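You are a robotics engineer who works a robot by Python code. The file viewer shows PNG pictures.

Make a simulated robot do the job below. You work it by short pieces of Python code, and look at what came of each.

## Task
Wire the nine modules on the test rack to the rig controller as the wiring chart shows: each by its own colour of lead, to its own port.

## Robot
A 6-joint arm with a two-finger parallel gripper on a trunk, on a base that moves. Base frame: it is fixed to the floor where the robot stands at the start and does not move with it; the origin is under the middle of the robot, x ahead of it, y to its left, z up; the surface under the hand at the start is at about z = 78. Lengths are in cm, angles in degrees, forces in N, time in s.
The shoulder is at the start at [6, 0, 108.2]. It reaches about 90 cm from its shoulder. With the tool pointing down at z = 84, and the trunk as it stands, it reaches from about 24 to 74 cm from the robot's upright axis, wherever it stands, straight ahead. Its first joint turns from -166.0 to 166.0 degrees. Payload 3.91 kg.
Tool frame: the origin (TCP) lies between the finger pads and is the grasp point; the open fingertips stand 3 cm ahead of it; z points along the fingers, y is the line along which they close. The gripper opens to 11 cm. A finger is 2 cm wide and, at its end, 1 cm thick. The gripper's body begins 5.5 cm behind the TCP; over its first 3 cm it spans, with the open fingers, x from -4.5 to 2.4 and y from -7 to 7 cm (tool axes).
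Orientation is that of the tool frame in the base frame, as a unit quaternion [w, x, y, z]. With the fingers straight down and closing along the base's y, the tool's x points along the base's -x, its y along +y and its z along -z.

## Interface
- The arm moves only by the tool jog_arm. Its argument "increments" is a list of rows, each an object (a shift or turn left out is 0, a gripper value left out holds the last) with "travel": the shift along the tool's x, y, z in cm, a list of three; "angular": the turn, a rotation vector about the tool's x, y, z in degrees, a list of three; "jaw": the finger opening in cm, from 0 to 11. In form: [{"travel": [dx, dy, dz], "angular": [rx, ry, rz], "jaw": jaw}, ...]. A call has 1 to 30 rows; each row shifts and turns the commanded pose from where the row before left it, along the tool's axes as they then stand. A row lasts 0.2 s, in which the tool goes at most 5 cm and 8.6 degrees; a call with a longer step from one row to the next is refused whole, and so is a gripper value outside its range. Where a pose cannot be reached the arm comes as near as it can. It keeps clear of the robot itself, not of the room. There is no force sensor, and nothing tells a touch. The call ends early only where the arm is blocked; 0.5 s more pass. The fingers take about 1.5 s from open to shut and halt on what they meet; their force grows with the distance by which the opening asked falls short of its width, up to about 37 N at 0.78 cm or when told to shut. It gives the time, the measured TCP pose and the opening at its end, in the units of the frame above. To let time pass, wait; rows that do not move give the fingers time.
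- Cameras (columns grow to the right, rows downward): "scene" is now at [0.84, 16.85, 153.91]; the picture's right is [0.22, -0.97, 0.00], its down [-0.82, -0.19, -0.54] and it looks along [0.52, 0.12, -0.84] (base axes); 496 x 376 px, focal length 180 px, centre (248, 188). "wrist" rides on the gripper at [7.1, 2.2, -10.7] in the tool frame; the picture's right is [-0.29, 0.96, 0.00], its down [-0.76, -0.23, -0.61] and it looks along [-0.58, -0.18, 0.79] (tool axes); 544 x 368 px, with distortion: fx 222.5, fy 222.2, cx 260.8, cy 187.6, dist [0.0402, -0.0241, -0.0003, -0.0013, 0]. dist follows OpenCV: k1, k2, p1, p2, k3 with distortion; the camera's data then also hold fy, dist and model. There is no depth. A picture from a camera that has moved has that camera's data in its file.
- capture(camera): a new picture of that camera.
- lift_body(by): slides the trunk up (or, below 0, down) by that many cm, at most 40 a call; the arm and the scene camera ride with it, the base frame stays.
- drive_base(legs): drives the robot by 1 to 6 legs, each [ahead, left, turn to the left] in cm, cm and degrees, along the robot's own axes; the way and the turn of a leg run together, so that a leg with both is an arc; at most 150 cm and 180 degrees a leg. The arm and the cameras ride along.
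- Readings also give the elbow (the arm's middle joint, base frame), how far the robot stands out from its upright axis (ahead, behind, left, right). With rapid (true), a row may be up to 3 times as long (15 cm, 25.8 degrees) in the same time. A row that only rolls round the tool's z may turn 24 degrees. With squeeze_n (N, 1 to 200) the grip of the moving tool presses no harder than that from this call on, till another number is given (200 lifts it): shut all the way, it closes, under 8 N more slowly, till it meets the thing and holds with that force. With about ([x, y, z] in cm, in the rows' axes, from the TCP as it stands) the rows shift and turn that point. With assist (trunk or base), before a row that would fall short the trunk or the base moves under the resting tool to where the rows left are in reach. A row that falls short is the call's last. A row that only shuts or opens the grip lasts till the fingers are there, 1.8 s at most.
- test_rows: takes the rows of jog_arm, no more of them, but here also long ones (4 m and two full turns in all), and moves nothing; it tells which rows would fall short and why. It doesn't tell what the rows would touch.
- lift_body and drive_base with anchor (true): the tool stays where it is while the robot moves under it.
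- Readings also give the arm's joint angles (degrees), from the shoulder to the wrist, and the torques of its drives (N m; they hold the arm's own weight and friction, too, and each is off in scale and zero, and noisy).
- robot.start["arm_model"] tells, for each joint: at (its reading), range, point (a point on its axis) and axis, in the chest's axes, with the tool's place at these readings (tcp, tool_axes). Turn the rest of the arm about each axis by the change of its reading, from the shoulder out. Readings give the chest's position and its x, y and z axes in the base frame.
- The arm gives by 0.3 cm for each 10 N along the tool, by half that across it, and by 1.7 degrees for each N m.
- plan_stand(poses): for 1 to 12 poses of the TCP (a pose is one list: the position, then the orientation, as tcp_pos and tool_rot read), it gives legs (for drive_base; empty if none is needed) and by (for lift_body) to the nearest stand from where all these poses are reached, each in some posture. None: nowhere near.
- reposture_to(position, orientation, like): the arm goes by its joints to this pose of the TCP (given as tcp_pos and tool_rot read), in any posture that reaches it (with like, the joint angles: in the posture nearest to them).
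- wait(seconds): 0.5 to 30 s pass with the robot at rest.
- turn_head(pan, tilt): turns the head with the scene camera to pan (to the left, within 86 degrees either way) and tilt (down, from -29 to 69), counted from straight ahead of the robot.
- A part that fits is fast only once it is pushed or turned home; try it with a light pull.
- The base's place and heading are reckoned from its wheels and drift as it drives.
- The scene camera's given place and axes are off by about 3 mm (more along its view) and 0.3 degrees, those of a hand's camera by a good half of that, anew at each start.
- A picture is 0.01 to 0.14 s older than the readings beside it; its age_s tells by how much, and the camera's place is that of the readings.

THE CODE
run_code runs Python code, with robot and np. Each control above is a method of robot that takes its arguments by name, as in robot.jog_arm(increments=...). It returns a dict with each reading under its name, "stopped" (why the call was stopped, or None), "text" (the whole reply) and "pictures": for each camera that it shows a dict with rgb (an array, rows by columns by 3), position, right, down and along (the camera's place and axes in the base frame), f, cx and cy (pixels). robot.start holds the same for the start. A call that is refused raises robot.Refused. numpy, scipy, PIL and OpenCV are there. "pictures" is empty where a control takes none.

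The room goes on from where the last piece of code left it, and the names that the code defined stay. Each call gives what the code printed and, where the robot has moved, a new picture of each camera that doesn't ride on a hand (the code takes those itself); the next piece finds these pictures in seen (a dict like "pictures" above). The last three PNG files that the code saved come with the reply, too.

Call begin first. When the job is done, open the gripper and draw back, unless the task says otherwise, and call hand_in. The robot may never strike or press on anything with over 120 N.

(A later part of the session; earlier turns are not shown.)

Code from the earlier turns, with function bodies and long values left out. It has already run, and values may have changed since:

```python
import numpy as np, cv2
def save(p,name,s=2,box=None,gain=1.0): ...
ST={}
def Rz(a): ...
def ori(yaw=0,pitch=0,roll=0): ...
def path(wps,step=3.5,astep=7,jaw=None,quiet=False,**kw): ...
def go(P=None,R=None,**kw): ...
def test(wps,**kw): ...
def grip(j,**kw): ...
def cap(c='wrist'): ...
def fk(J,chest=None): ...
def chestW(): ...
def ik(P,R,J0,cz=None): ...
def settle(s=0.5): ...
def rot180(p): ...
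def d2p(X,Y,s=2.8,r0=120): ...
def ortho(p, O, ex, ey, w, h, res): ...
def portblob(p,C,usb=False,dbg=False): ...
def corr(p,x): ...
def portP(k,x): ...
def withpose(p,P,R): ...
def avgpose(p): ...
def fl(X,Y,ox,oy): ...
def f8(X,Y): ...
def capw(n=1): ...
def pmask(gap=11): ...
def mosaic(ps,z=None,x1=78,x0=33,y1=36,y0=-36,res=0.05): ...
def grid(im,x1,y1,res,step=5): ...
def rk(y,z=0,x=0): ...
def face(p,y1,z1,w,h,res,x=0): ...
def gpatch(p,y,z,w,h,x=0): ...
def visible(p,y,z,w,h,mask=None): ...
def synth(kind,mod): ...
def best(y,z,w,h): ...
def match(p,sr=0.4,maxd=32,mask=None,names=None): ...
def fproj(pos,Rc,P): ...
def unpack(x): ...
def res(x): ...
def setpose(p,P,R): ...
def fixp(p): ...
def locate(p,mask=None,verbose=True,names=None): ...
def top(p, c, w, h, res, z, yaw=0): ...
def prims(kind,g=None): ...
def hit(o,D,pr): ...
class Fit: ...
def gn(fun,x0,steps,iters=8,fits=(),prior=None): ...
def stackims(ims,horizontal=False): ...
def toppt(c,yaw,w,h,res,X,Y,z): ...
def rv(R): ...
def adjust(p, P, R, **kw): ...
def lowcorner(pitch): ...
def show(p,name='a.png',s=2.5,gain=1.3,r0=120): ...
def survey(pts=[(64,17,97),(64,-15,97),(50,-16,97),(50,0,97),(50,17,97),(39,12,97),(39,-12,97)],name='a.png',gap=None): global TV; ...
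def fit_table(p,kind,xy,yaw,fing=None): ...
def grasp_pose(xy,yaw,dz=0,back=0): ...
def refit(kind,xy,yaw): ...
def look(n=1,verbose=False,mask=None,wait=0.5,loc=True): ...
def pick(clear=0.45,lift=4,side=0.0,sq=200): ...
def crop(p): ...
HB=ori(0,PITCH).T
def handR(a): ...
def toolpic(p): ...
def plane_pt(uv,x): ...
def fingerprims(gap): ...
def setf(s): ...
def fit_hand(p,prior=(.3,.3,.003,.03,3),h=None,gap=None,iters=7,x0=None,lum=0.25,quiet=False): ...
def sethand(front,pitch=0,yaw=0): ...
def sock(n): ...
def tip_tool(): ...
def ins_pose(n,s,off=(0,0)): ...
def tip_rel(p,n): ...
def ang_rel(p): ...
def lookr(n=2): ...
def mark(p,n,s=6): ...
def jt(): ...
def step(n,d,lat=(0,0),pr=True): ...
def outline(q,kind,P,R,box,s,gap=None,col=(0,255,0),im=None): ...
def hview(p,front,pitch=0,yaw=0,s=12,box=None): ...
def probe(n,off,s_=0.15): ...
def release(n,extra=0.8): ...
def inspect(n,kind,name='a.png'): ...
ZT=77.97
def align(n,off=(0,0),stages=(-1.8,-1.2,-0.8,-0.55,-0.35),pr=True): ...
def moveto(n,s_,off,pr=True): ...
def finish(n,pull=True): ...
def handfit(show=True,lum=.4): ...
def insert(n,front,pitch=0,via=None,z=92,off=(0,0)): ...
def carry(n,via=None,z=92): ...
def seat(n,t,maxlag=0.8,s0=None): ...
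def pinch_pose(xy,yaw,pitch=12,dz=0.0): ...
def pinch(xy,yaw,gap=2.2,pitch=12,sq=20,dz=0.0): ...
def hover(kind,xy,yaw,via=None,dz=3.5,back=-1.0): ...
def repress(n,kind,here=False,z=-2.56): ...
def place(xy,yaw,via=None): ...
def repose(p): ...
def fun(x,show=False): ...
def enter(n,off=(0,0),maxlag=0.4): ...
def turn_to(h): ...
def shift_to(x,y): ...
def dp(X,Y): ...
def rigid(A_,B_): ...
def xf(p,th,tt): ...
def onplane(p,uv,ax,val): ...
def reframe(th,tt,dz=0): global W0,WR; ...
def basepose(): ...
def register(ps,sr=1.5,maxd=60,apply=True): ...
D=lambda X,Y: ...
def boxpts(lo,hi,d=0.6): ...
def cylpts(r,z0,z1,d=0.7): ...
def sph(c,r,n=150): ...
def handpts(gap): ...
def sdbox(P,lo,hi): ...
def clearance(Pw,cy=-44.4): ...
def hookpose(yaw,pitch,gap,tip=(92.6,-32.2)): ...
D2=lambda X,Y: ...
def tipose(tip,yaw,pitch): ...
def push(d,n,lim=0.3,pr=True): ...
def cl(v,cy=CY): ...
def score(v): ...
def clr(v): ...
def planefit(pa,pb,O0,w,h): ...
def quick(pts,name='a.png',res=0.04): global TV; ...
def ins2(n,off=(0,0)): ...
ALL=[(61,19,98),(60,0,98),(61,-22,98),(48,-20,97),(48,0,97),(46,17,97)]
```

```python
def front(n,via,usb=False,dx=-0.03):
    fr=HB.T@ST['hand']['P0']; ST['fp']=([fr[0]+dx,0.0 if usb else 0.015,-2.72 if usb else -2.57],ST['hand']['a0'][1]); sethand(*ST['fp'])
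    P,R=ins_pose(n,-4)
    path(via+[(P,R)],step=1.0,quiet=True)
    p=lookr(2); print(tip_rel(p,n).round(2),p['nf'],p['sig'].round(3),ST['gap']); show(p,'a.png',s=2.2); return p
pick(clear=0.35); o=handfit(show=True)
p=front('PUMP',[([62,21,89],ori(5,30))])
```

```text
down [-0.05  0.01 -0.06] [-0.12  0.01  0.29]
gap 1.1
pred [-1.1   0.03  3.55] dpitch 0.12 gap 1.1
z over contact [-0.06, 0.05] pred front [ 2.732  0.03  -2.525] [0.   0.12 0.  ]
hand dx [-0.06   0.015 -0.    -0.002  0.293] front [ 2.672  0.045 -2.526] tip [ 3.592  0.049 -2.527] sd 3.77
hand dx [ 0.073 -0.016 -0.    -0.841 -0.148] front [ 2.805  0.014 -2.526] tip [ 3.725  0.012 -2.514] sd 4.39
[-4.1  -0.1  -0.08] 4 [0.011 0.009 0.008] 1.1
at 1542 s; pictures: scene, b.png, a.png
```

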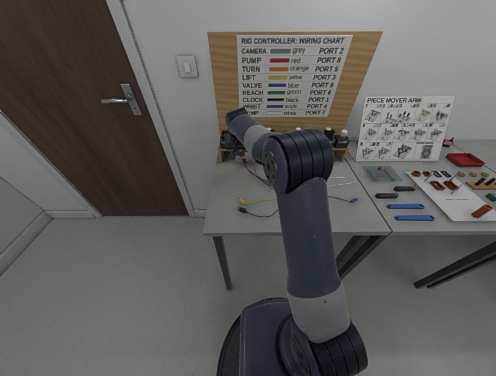

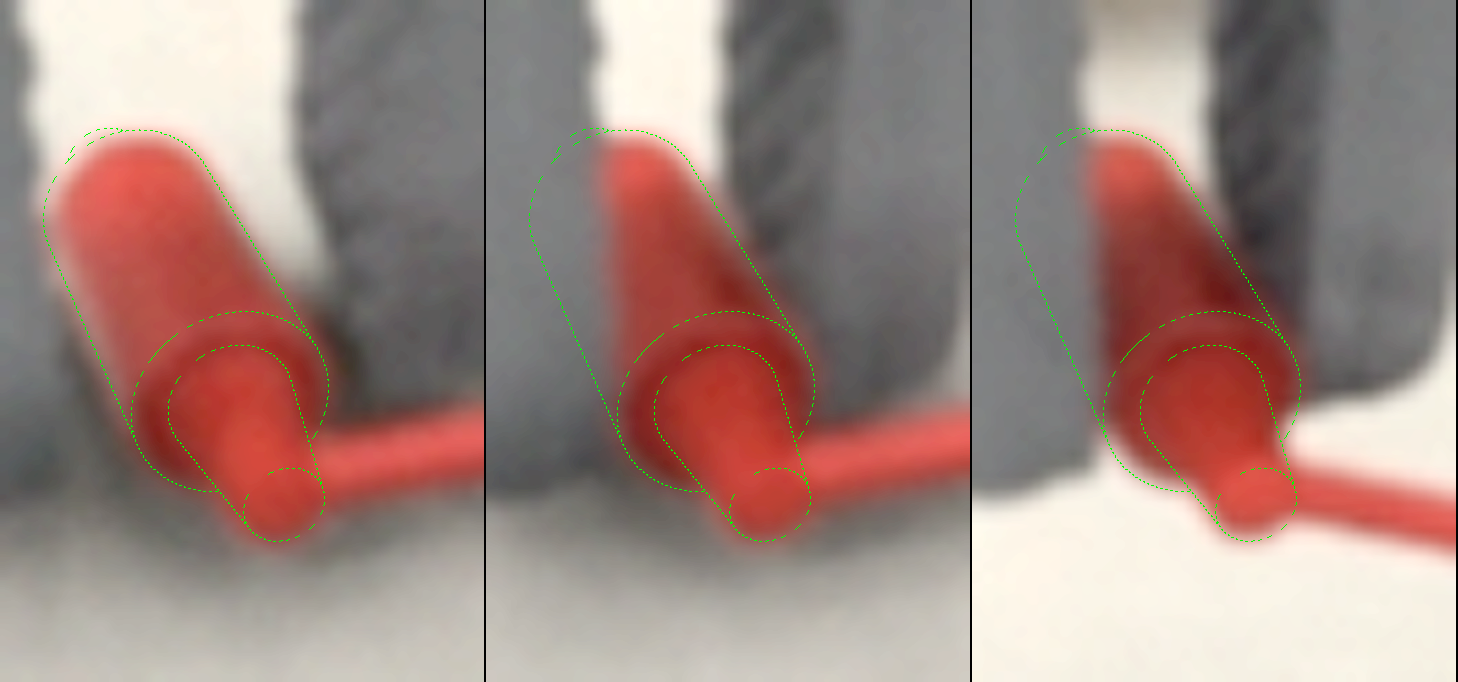

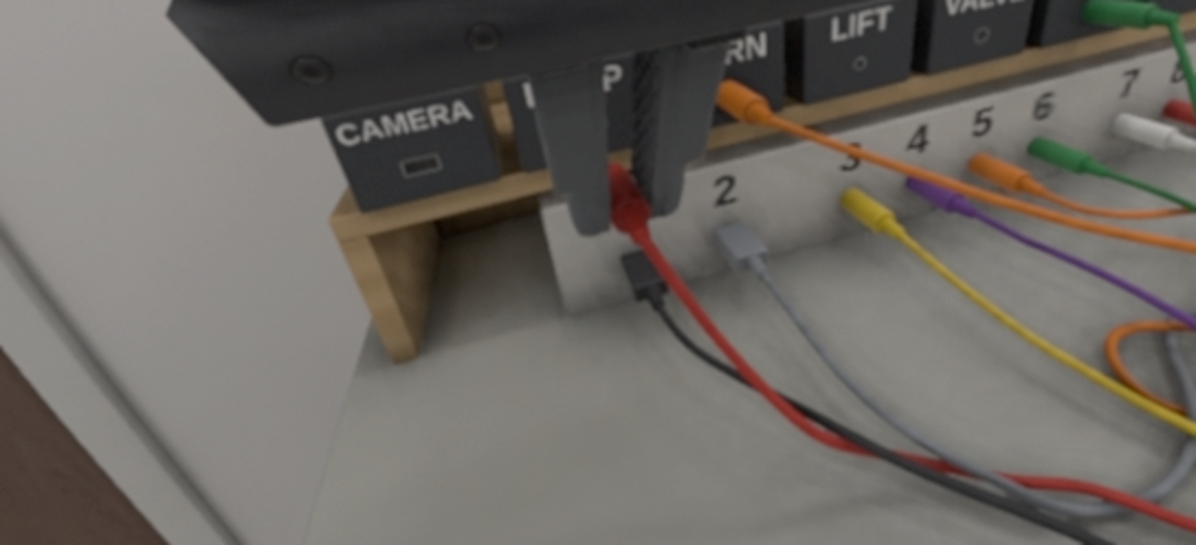

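```python
ok,t=ins2('PUMP')
```

```text
tip [-0.33   0.028  0.019] ang [ 0.35 -0.25  0.29] nf 14 [0.006 0.004 0.004] scatter [0.015 0.038 0.022]
0.05 tip [-0.023  0.01  -0.018] lag [ 0.07 -0.01  0.02] ang [ 0.37 -0.16  0.32] dJ [-0.07 -0.25] nf 16 gap 1.09
0.21 tip [ 0.11   0.008 -0.013] lag [ 0.1  -0.01  0.01] ang [ 0.38 -0.03  0.35] dJ [-0.29 -0.77] nf 16 gap 1.09
0.37 tip [ 0.213  0.011 -0.017] lag [ 0.16 -0.01  0.02] ang [ 0.39 -0.1   0.35] dJ [-0.31 -0.83] nf 16 gap 1.09
0.53 tip [ 0.328  0.013 -0.017] lag [ 0.2  -0.01  0.02] ang [0.35 0.2  0.32] dJ [-0.54 -1.36] nf 16 gap 1.09
entered True
0.68 tip [ 0.388  0.014 -0.019] lag [ 0.29 -0.    0.  ] ang [0.35 0.17 0.31] dJ [-0.55 -1.48] nf 16 gap 1.09
0.88 tip [ 0.514  0.016 -0.018] lag [ 0.36 -0.    0.  ] ang [0.32 0.31 0.29] dJ [-0.68 -2.2 ] nf 16 gap 1.09
1.08 tip [ 0.851  0.014 -0.01 ] lag [ 0.23  0.   -0.01] ang [0.37 0.18 0.34] dJ [-0.63 -1.77] nf 16 gap 1.09
1.28 tip [ 0.906  0.016 -0.012] lag [ 0.37 -0.   -0.  ] ang [0.33 0.24 0.3 ] dJ [-0.67 -2.08] nf 16 gap 1.09
1.48 tip [ 0.907  0.017 -0.015] lag [ 0.57 -0.    0.  ] ang [0.3  0.51 0.3 ] dJ [-0.87 -2.85] nf 16 gap 1.09
depth 0.91 of 0.92
at 1557 s; pictures: scene, b.png, a.png
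```

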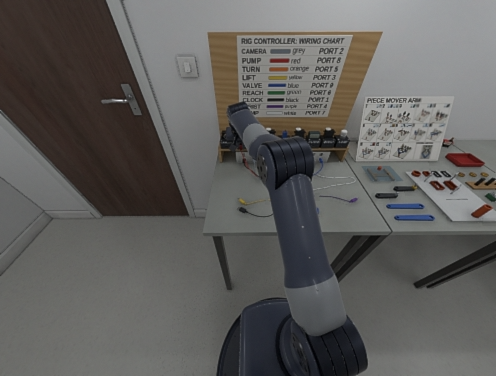

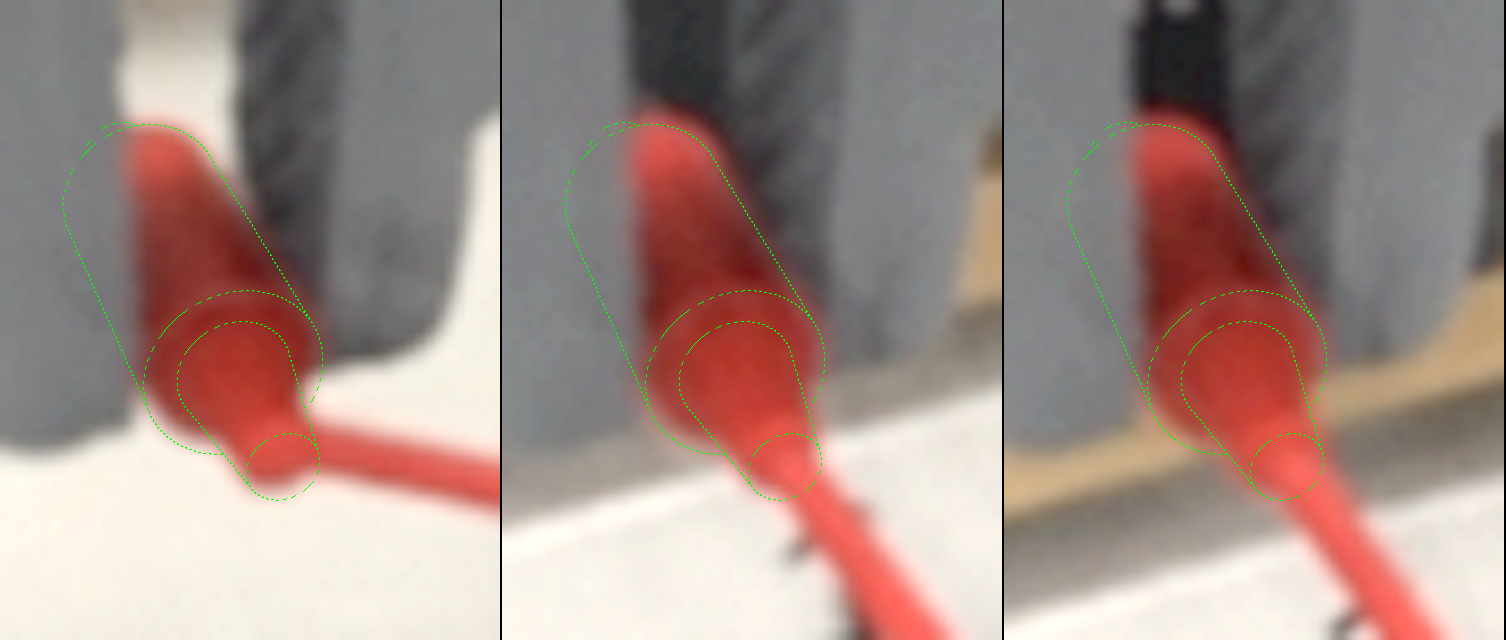

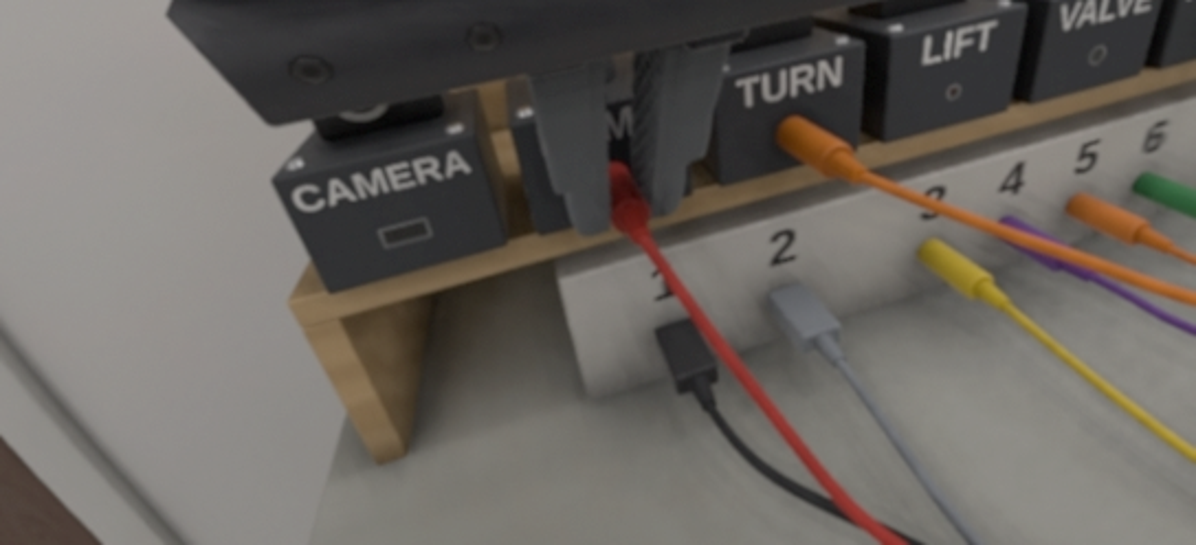

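```python
finish('PUMP'); inspect('PUMP','dc','b.png')
quick([(60,14,98),(59,-4,98),(47,-14,97),(41,0,97),(46,16,97)])
```

```text
0.79 tip [ 0.9    0.016 -0.006] lag [-0.11  0.   -0.01] ang [ 0.44 -0.51  0.34] dJ [-0.04  0.69] nf 16 gap 1.09
1.26 tip [ 0.908  0.018 -0.012] lag [ 0.35 -0.   -0.  ] ang [0.33 0.14 0.29] dJ [-0.51 -1.74] nf 16 gap 1.09
0.93 tip [ 0.907  0.018 -0.008] lag [ 0.02 -0.   -0.01] ang [ 0.4  -0.24  0.32] dJ [-0.22 -0.2 ] nf 16 gap 1.09
at 1576 s; pictures: scene, b.png, a.png
```

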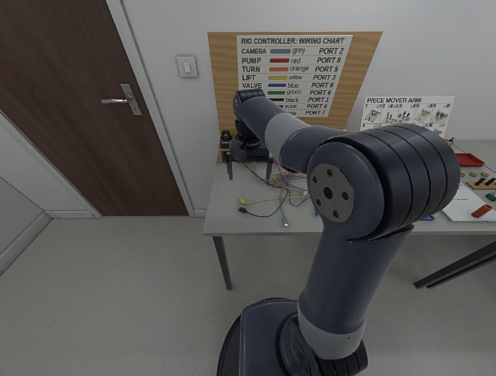

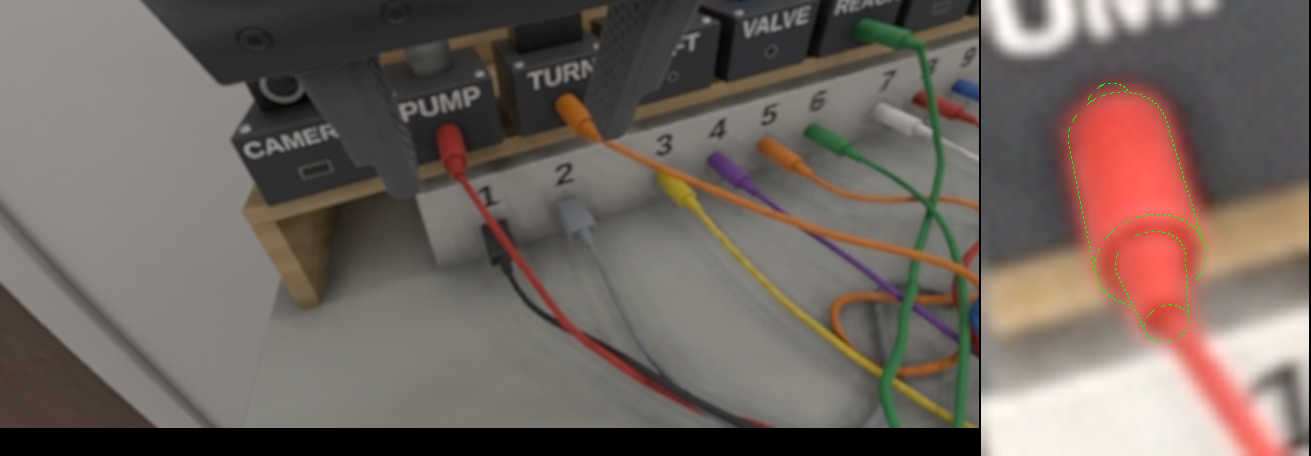

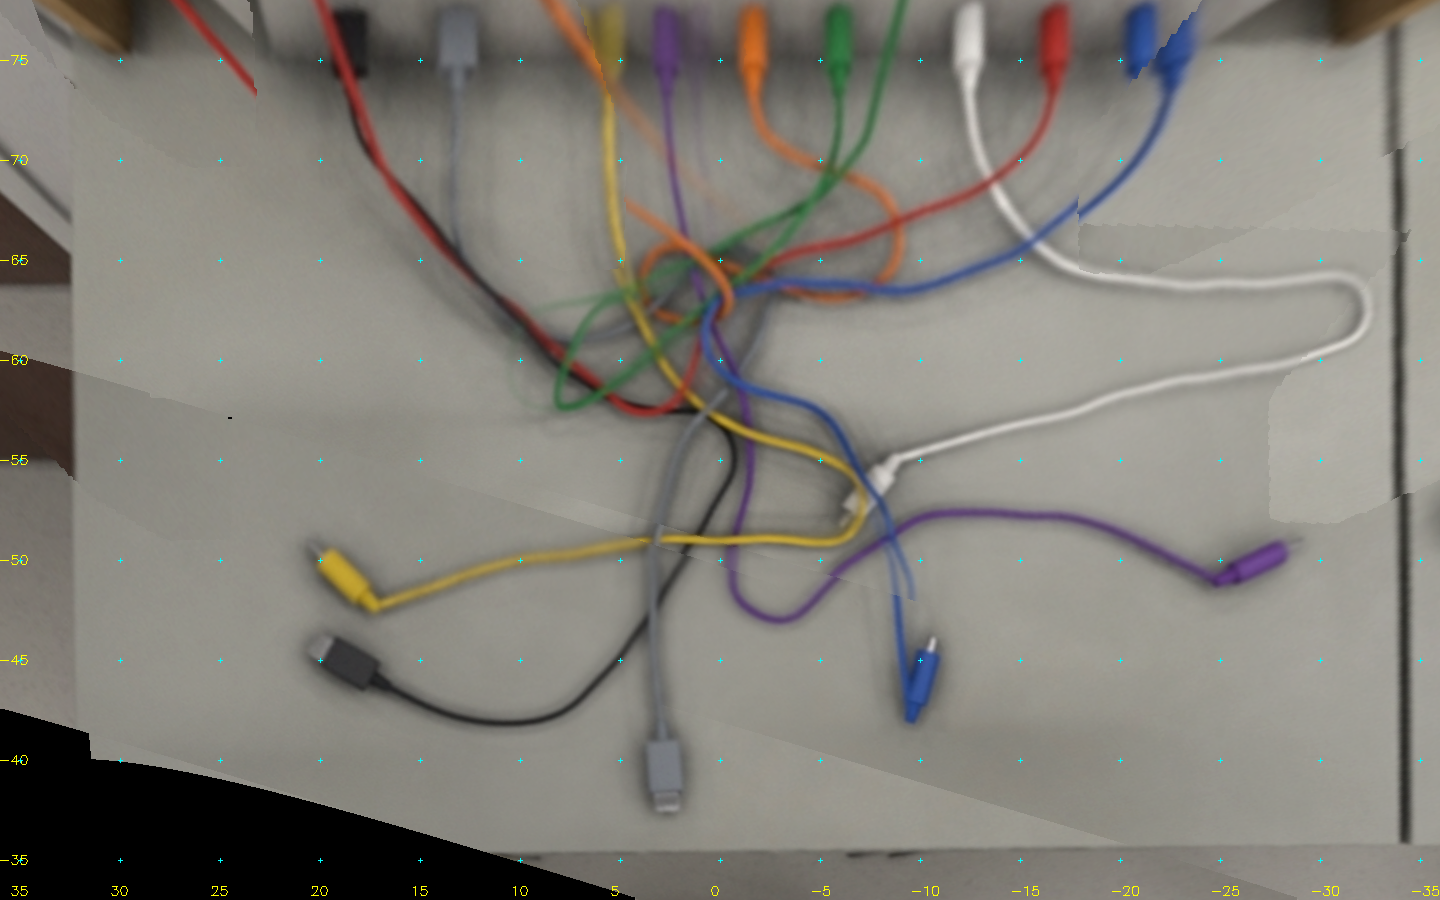

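```python
ims=[]
for P,Rr in (([56,2,91.5],ori(0,15)),([54,-2,91.5],ori(25,20))):
    go([P[0],P[1],96],Rr,jaw=11,quiet=True); go(P,quiet=True); p=look(3,loc=False)
    ims.append(grid(ortho(p,[72,13,ZT+1.0],[0,-1,0],[-1,0,0],22,20,0.025),72,13,0.025,step=4))
go([54,-2,97],quiet=True)
save(stackims(ims,True),'a.png',1,gain=1.4)
```

```text
at 1583 s; pictures: scene, a.png
```

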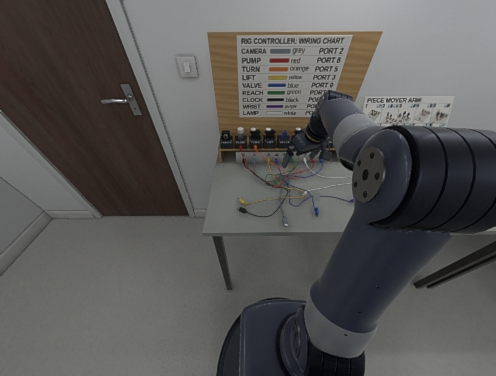

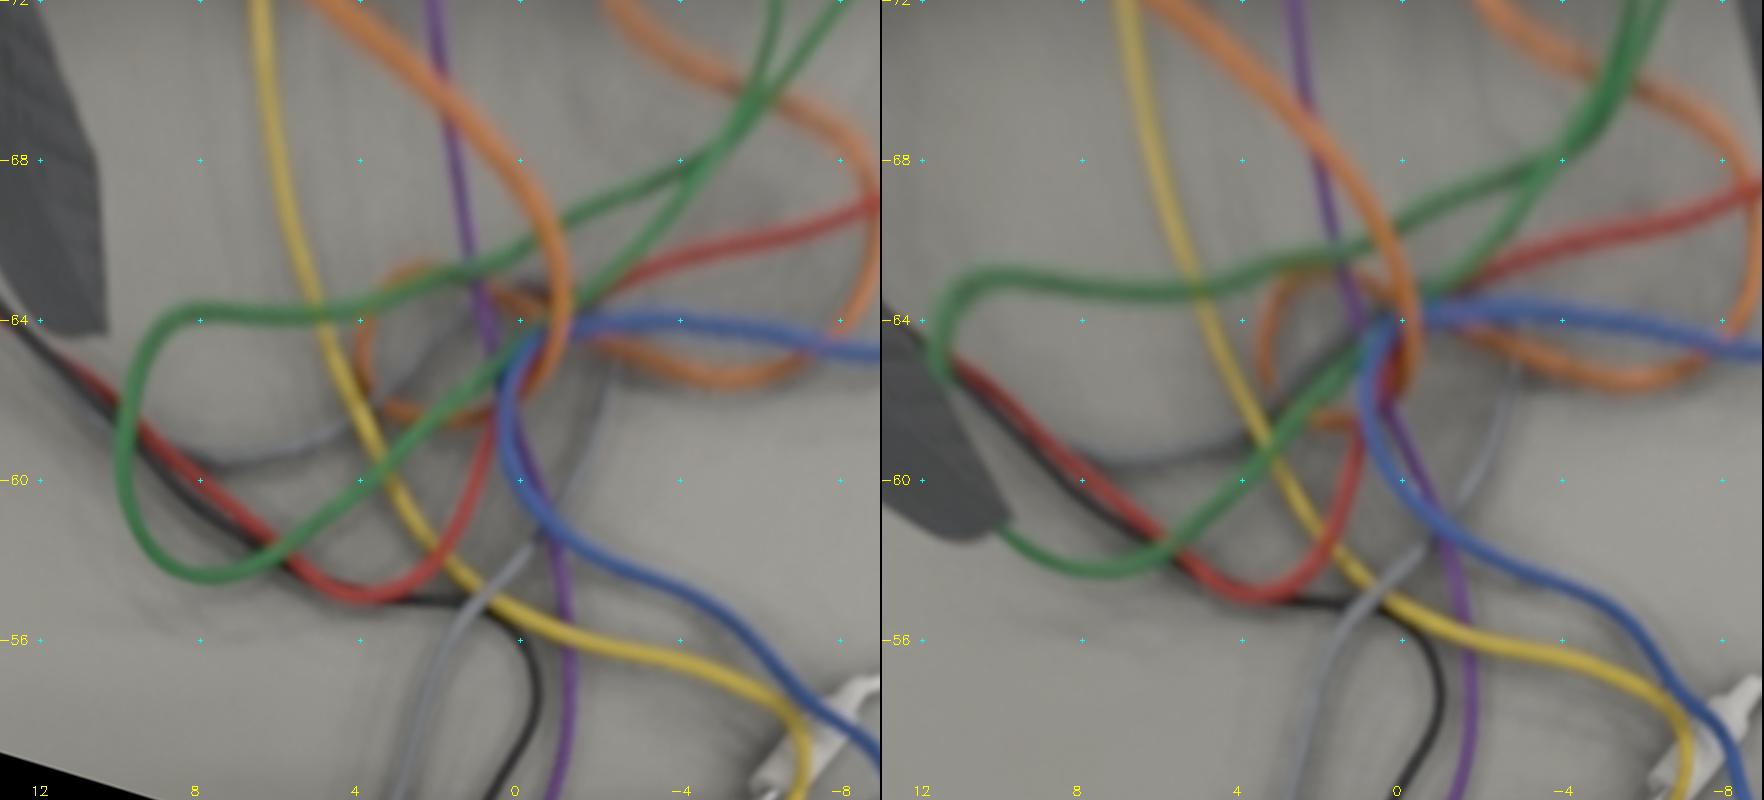

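```python
via=[([46,2,97],ori(0,15)),([45,2,96],ori(85,20)),([44,2,94],ori(165,30))]
P,R=grasp_pose((38.6,2.7),168,3.5,-1.0)
print(test(via+[(P,R),grasp_pose((38.6,2.7),168)])['text'])
path(via+[(P+[0,0,4],R)],quiet=True,jaw=6); go(P,R)
x=refit('usb',(38.6,2.7),183)
```

```text
every row is in reach
every row is in reach
t 1590.3 p [40.08  2.36 84.65] err [-0.16  0.01  0.06] [-0.1  0.2  0.1] gap 5.99 J [0.5, 30.6, 0.0, 84.9, 5.5, 94.2, -169.9] stop None
few features 0
plug [ 38.22   2.72 183.71] sd 3.1 J [0.5, 30.5, 0.0, 84.9, 5.5, 94.1, -169.9]
at 1591 s; pictures: scene, a.png
```

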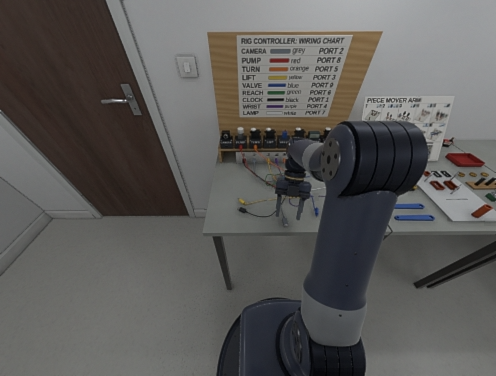

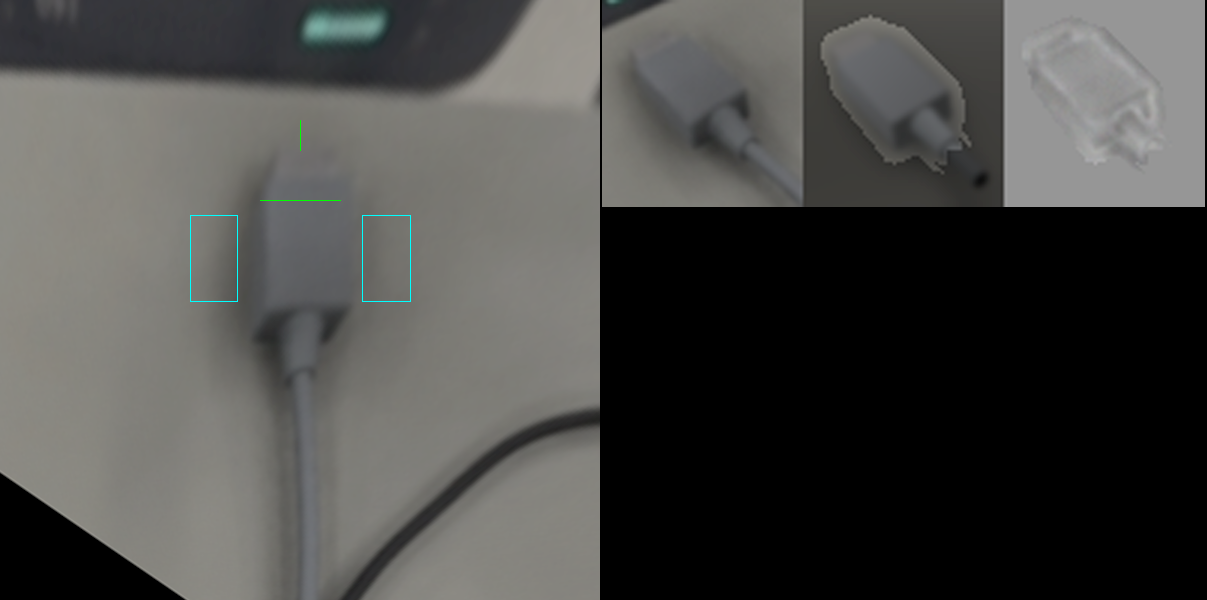

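```python
p,kind,x=ST['hov']; c=x[:2]-Rz(x[2])[:2,0]*1.25; yw=168.3
ST['hov']=(p,kind,np.r_[c+Rz(yw)[:2,0]*1.25,yw])
pick(clear=0.65); o=handfit(show=True)
```

```text
down [-0.04  0.05 -0.05] [-0.03  0.51 -0.11]
gap 1.57
pred [-1.    0.03  3.73] dpitch 0.34 gap 1.57
z over contact [-0.05, -0.04] pred front [ 2.729  0.03  -2.736] [0.   0.34 0.  ]
hand dx [ 0.     0.029 -0.     0.    -0.13 ] front [ 2.729  0.059 -2.736] tip [ 3.579  0.057 -2.741] sd 2.75
hand dx [ 0.314  0.014  0.    -3.532 -0.063] front [ 3.044  0.044 -2.736] tip [ 3.892  0.043 -2.689] sd 2.71
at 1600 s; pictures: scene, a.png, b.png
```

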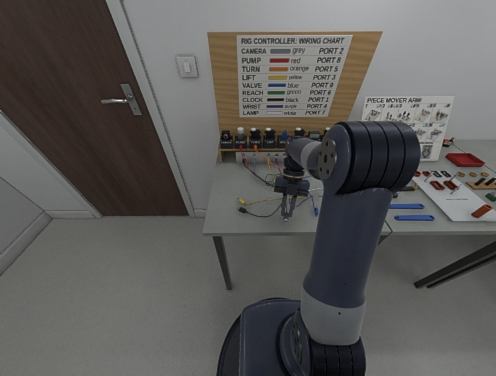

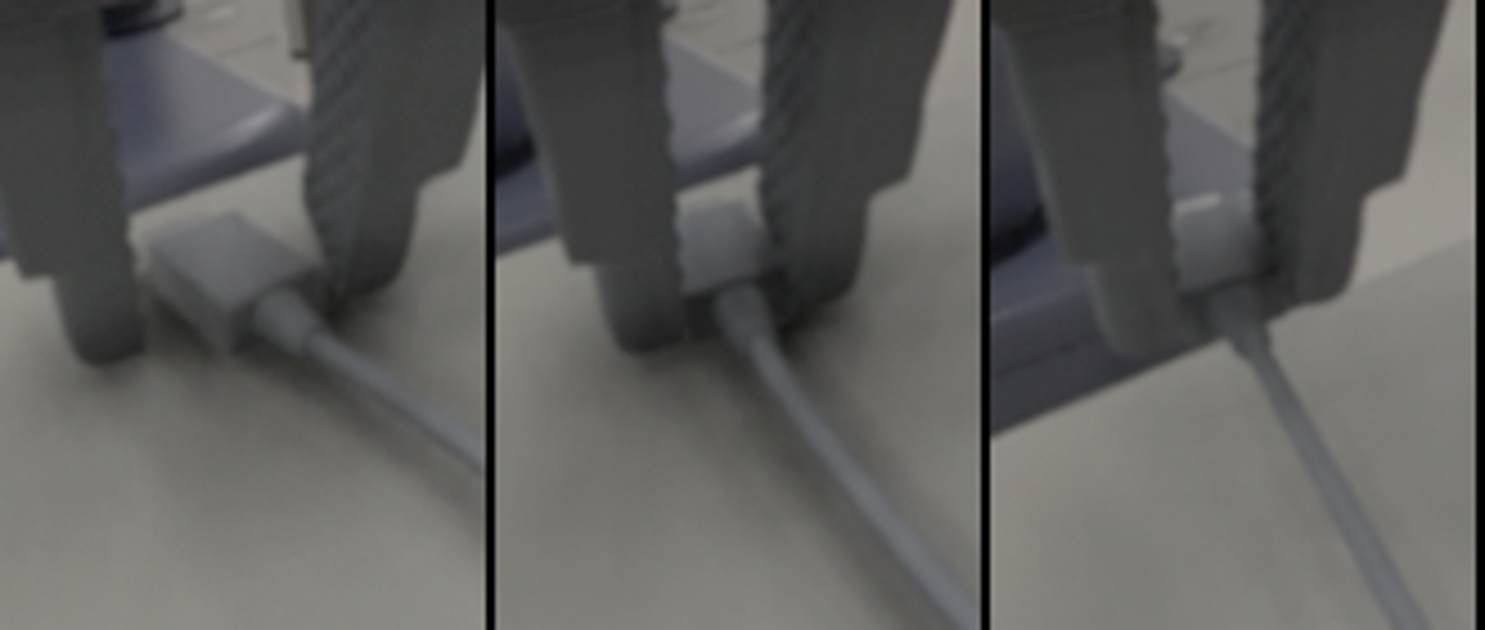

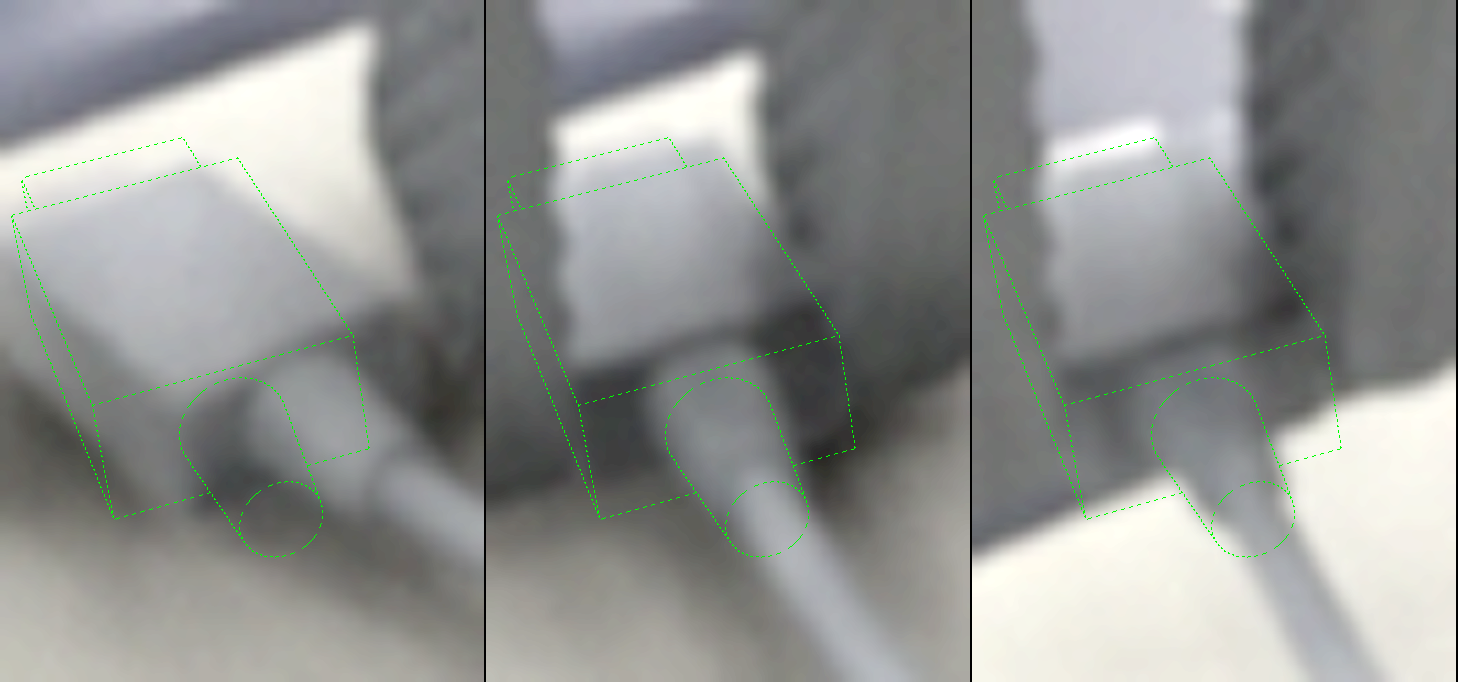

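```python
path([([42,5,89],ori(130,30)),([45,12,91],ori(70,30)),([52,21,91],ori(20,30))],step=1.0,astep=5,quiet=True)
p=look(3,loc=False); print(ST['gap'])
q=ST['pk']
save(stackims([hview(a,[f,0,-2.72],0.3,s=11,box=(230,118,280,186)) for a,f in ((q[1],3.0),(q[2],3.0),(p,3.0))],True),'b.png',1)
save(p['rgb'][::-1,::-1],'a.png',2,gain=1.3)
```

```text
1.57
at 1608 s; pictures: scene, b.png, a.png
```

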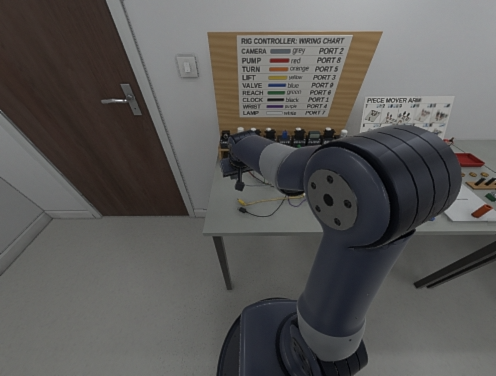

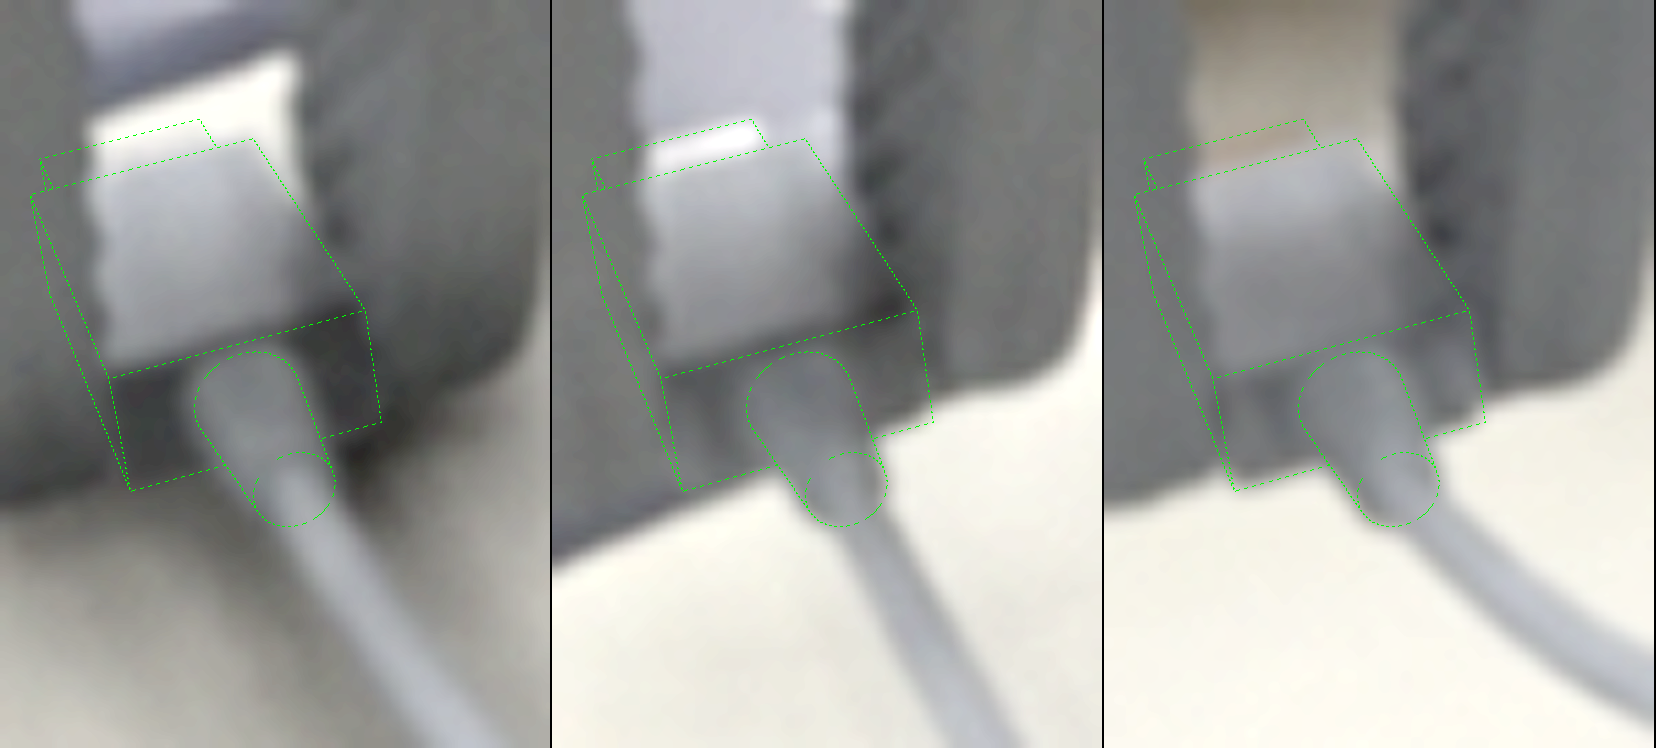

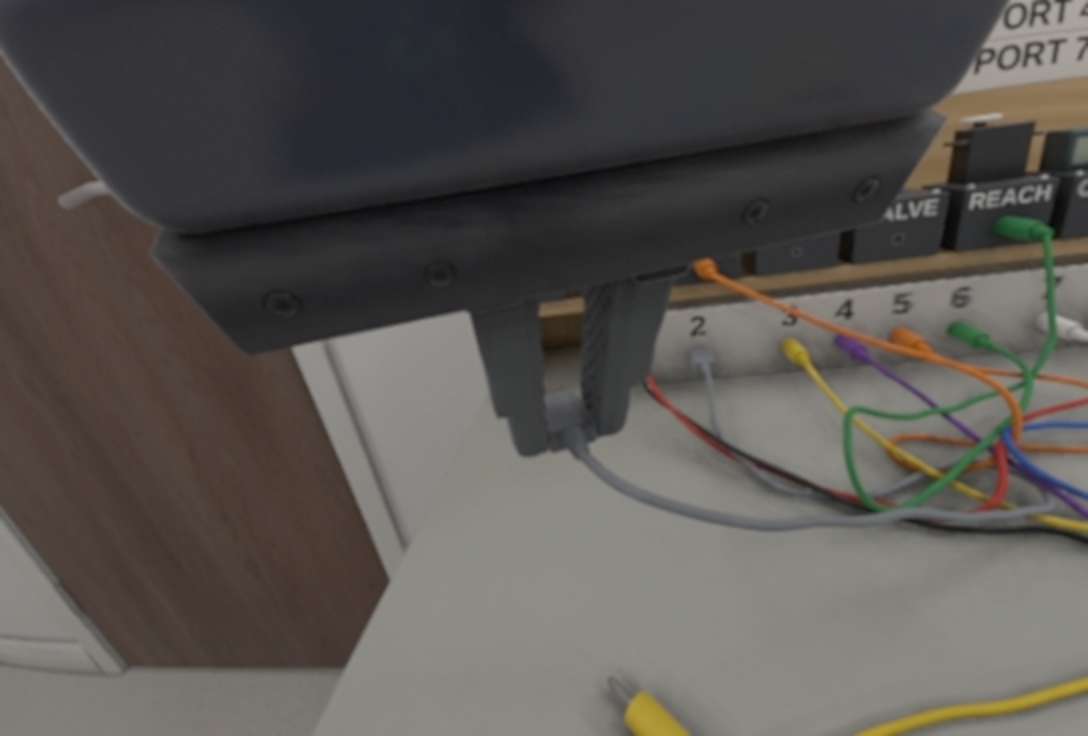

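```python
fr=HB.T@ST['hand']['P0']
p=front('CAMERA',[([58,25,91],ori(5,30))],usb=True,dx=3.0-fr[0])
s=cap('scene'); save(s['rgb'][120:240,200:370],'b.png',5,gain=1.3)
```

```text
[-4.04 -0.04 -0.17] 2 [0.028 0.025 0.018] 1.57
at 1613 s; pictures: scene, a.png, b.png
```

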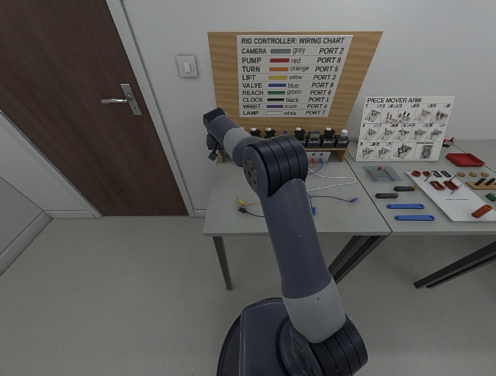

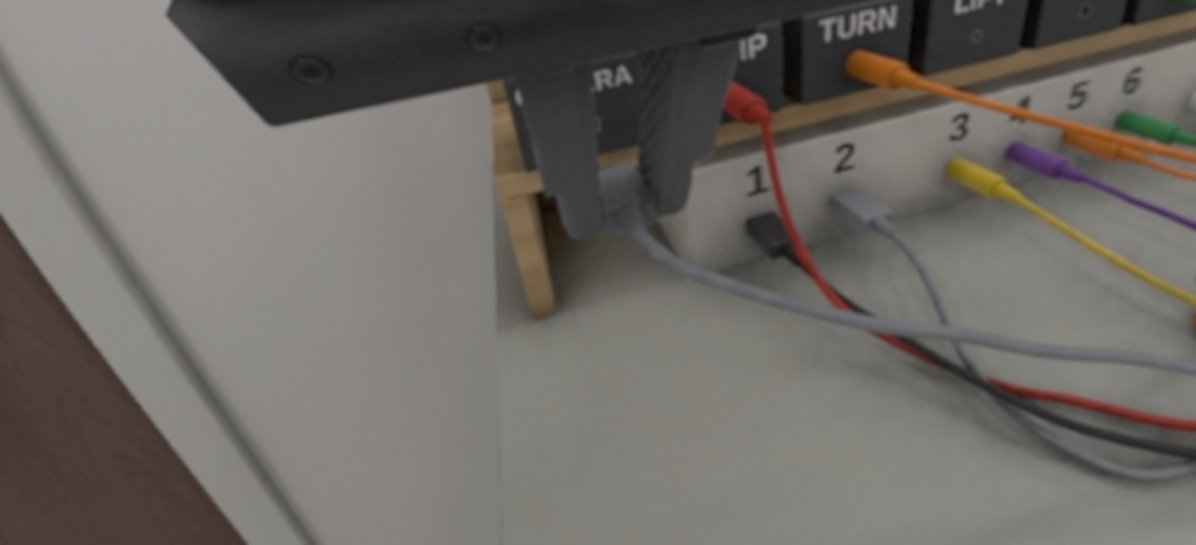

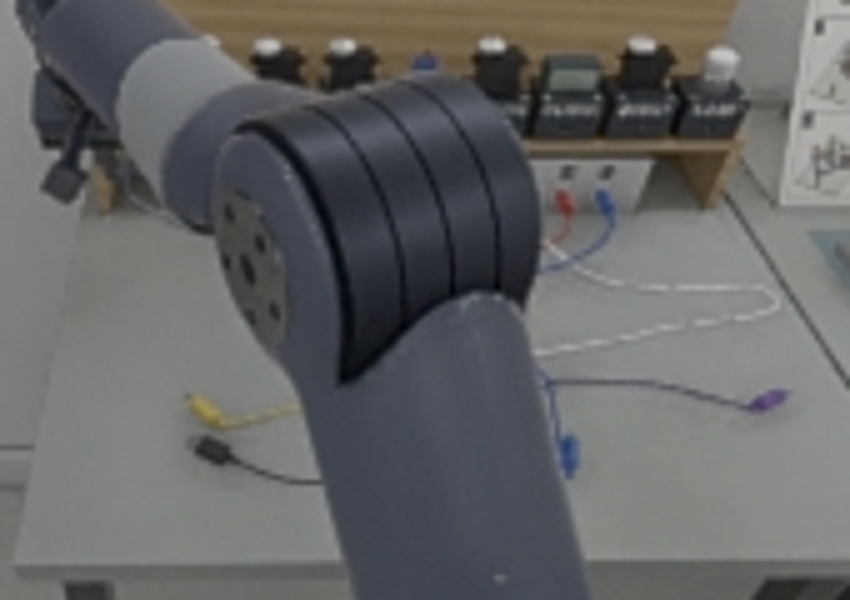

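```python
ok,t=ins2('CAMERA')
```

```text
tip [-0.402  0.001  0.081] ang [ 0.1  -0.03 -0.04] nf 10 [0.014 0.01  0.01 ] scatter [0.03  0.036 0.039]
0.05 tip [0.06  0.002 0.004] lag [-0.01 -0.   -0.  ] ang [0.15 0.27 0.06] dJ [-0.29 -0.34] nf 10 gap 1.57
0.21 tip [ 0.139 -0.091 -0.006] lag [0.07 0.09 0.01] ang [0.12 0.42 0.02] dJ [-0.63 -0.96] nf 10 gap 1.57
0.37 tip [ 0.193 -0.096 -0.008] lag [0.18 0.1  0.01] ang [0.1  0.57 0.02] dJ [-0.73 -1.29] nf 10 gap 1.57
0.53 tip [ 0.317 -0.056 -0.008] lag [0.21 0.06 0.01] ang [ 0.02  0.62 -0.09] dJ [-0.65 -1.85] nf 10 gap 1.57
entered True
0.67 tip [ 0.378 -0.053 -0.009] lag [ 0.29 -0.    0.  ] ang [ 0.05  0.8  -0.02] dJ [-0.82 -2.12] nf 10 gap 1.57
0.87 tip [ 0.617 -0.04  -0.012] lag [ 0.25 -0.01  0.  ] ang [ 0.07  0.77 -0.03] dJ [-0.85 -2.16] nf 10 gap 1.57
1.07 tip [ 0.738 -0.035 -0.008] lag [ 0.33 -0.01 -0.  ] ang [ 0.06  0.77 -0.03] dJ [-0.86 -2.1 ] nf 11 gap 1.57
1.27 tip [ 0.86  -0.032 -0.006] lag [ 0.41 -0.01 -0.  ] ang [ 0.07  0.92 -0.09] dJ [-1.02 -2.7 ] nf 11 gap 1.57
1.47 tip [ 0.859 -0.029 -0.005] lag [ 0.61 -0.01 -0.  ] ang [ 0.04  1.3  -0.11] dJ [-1.3  -3.84] nf 11 gap 1.57
depth 0.86 of 0.85
at 1629 s; pictures: scene, b.png, a.png
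```

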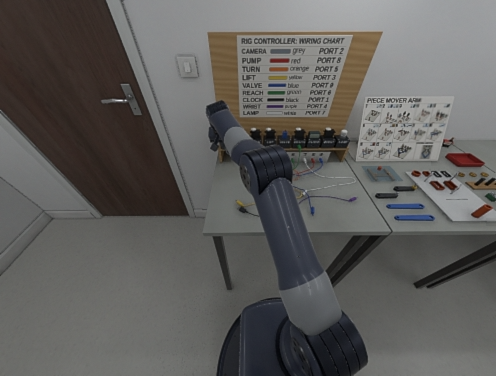

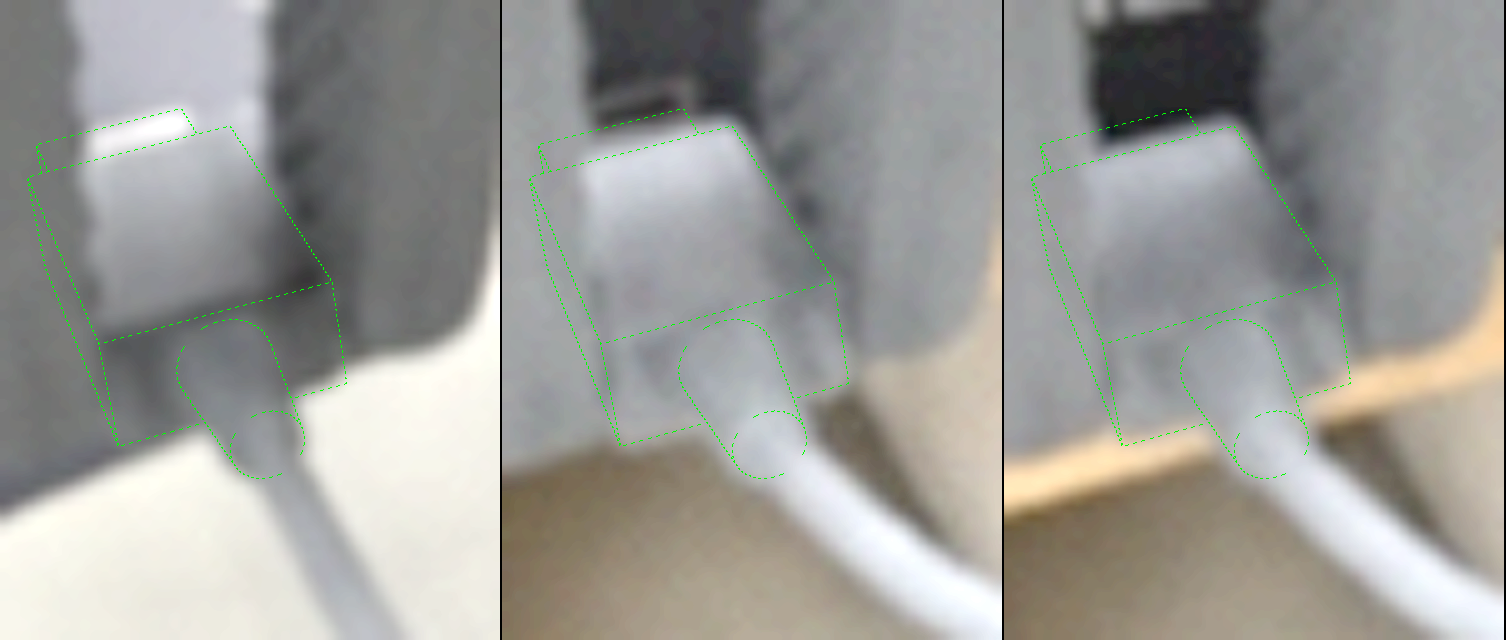

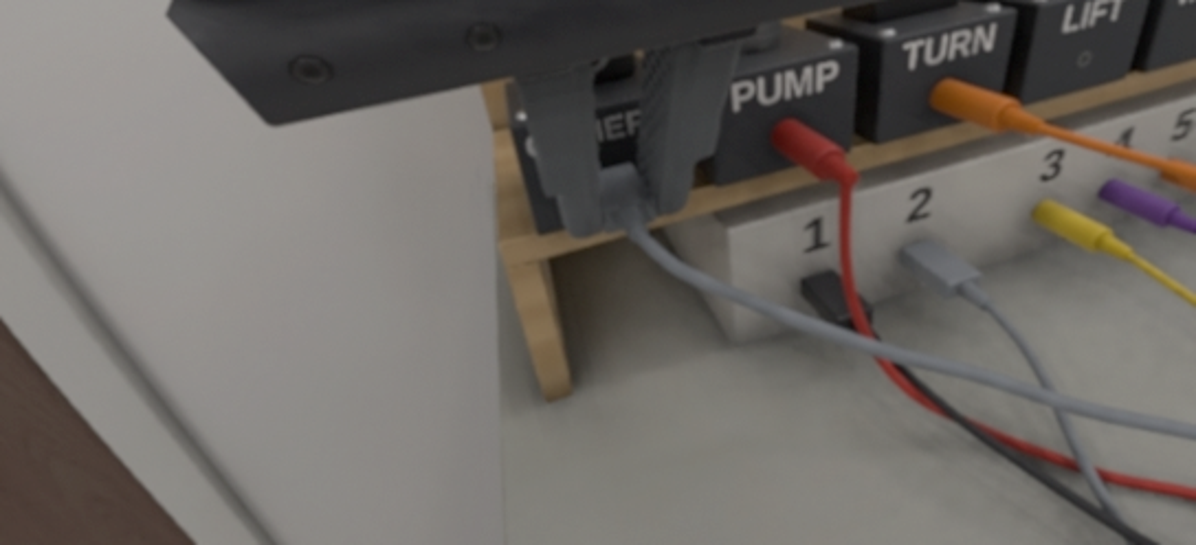

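```python
finish('CAMERA'); inspect('CAMERA','usb','b.png')
quick([(60,14,98),(59,-4,98),(52,-22,97),(44,-8,97),(46,16,97)])
```

```text
0.74 tip [ 0.857 -0.027  0.002] lag [-0.12 -0.01 -0.01] ang [ 0.16 -0.08  0.  ] dJ [-0.1   0.27] nf 11 gap 1.57
1.21 tip [ 0.873 -0.034 -0.011] lag [0.34 0.   0.  ] ang [ 0.04  0.63 -0.1 ] dJ [-0.66 -1.83] nf 11 gap 1.57
0.88 tip [ 0.861 -0.027 -0.003] lag [ 0.02 -0.01 -0.  ] ang [ 0.11  0.26 -0.02] dJ [-0.43 -0.73] nf 11 gap 1.57
at 1649 s; pictures: scene, b.png, a.png
```

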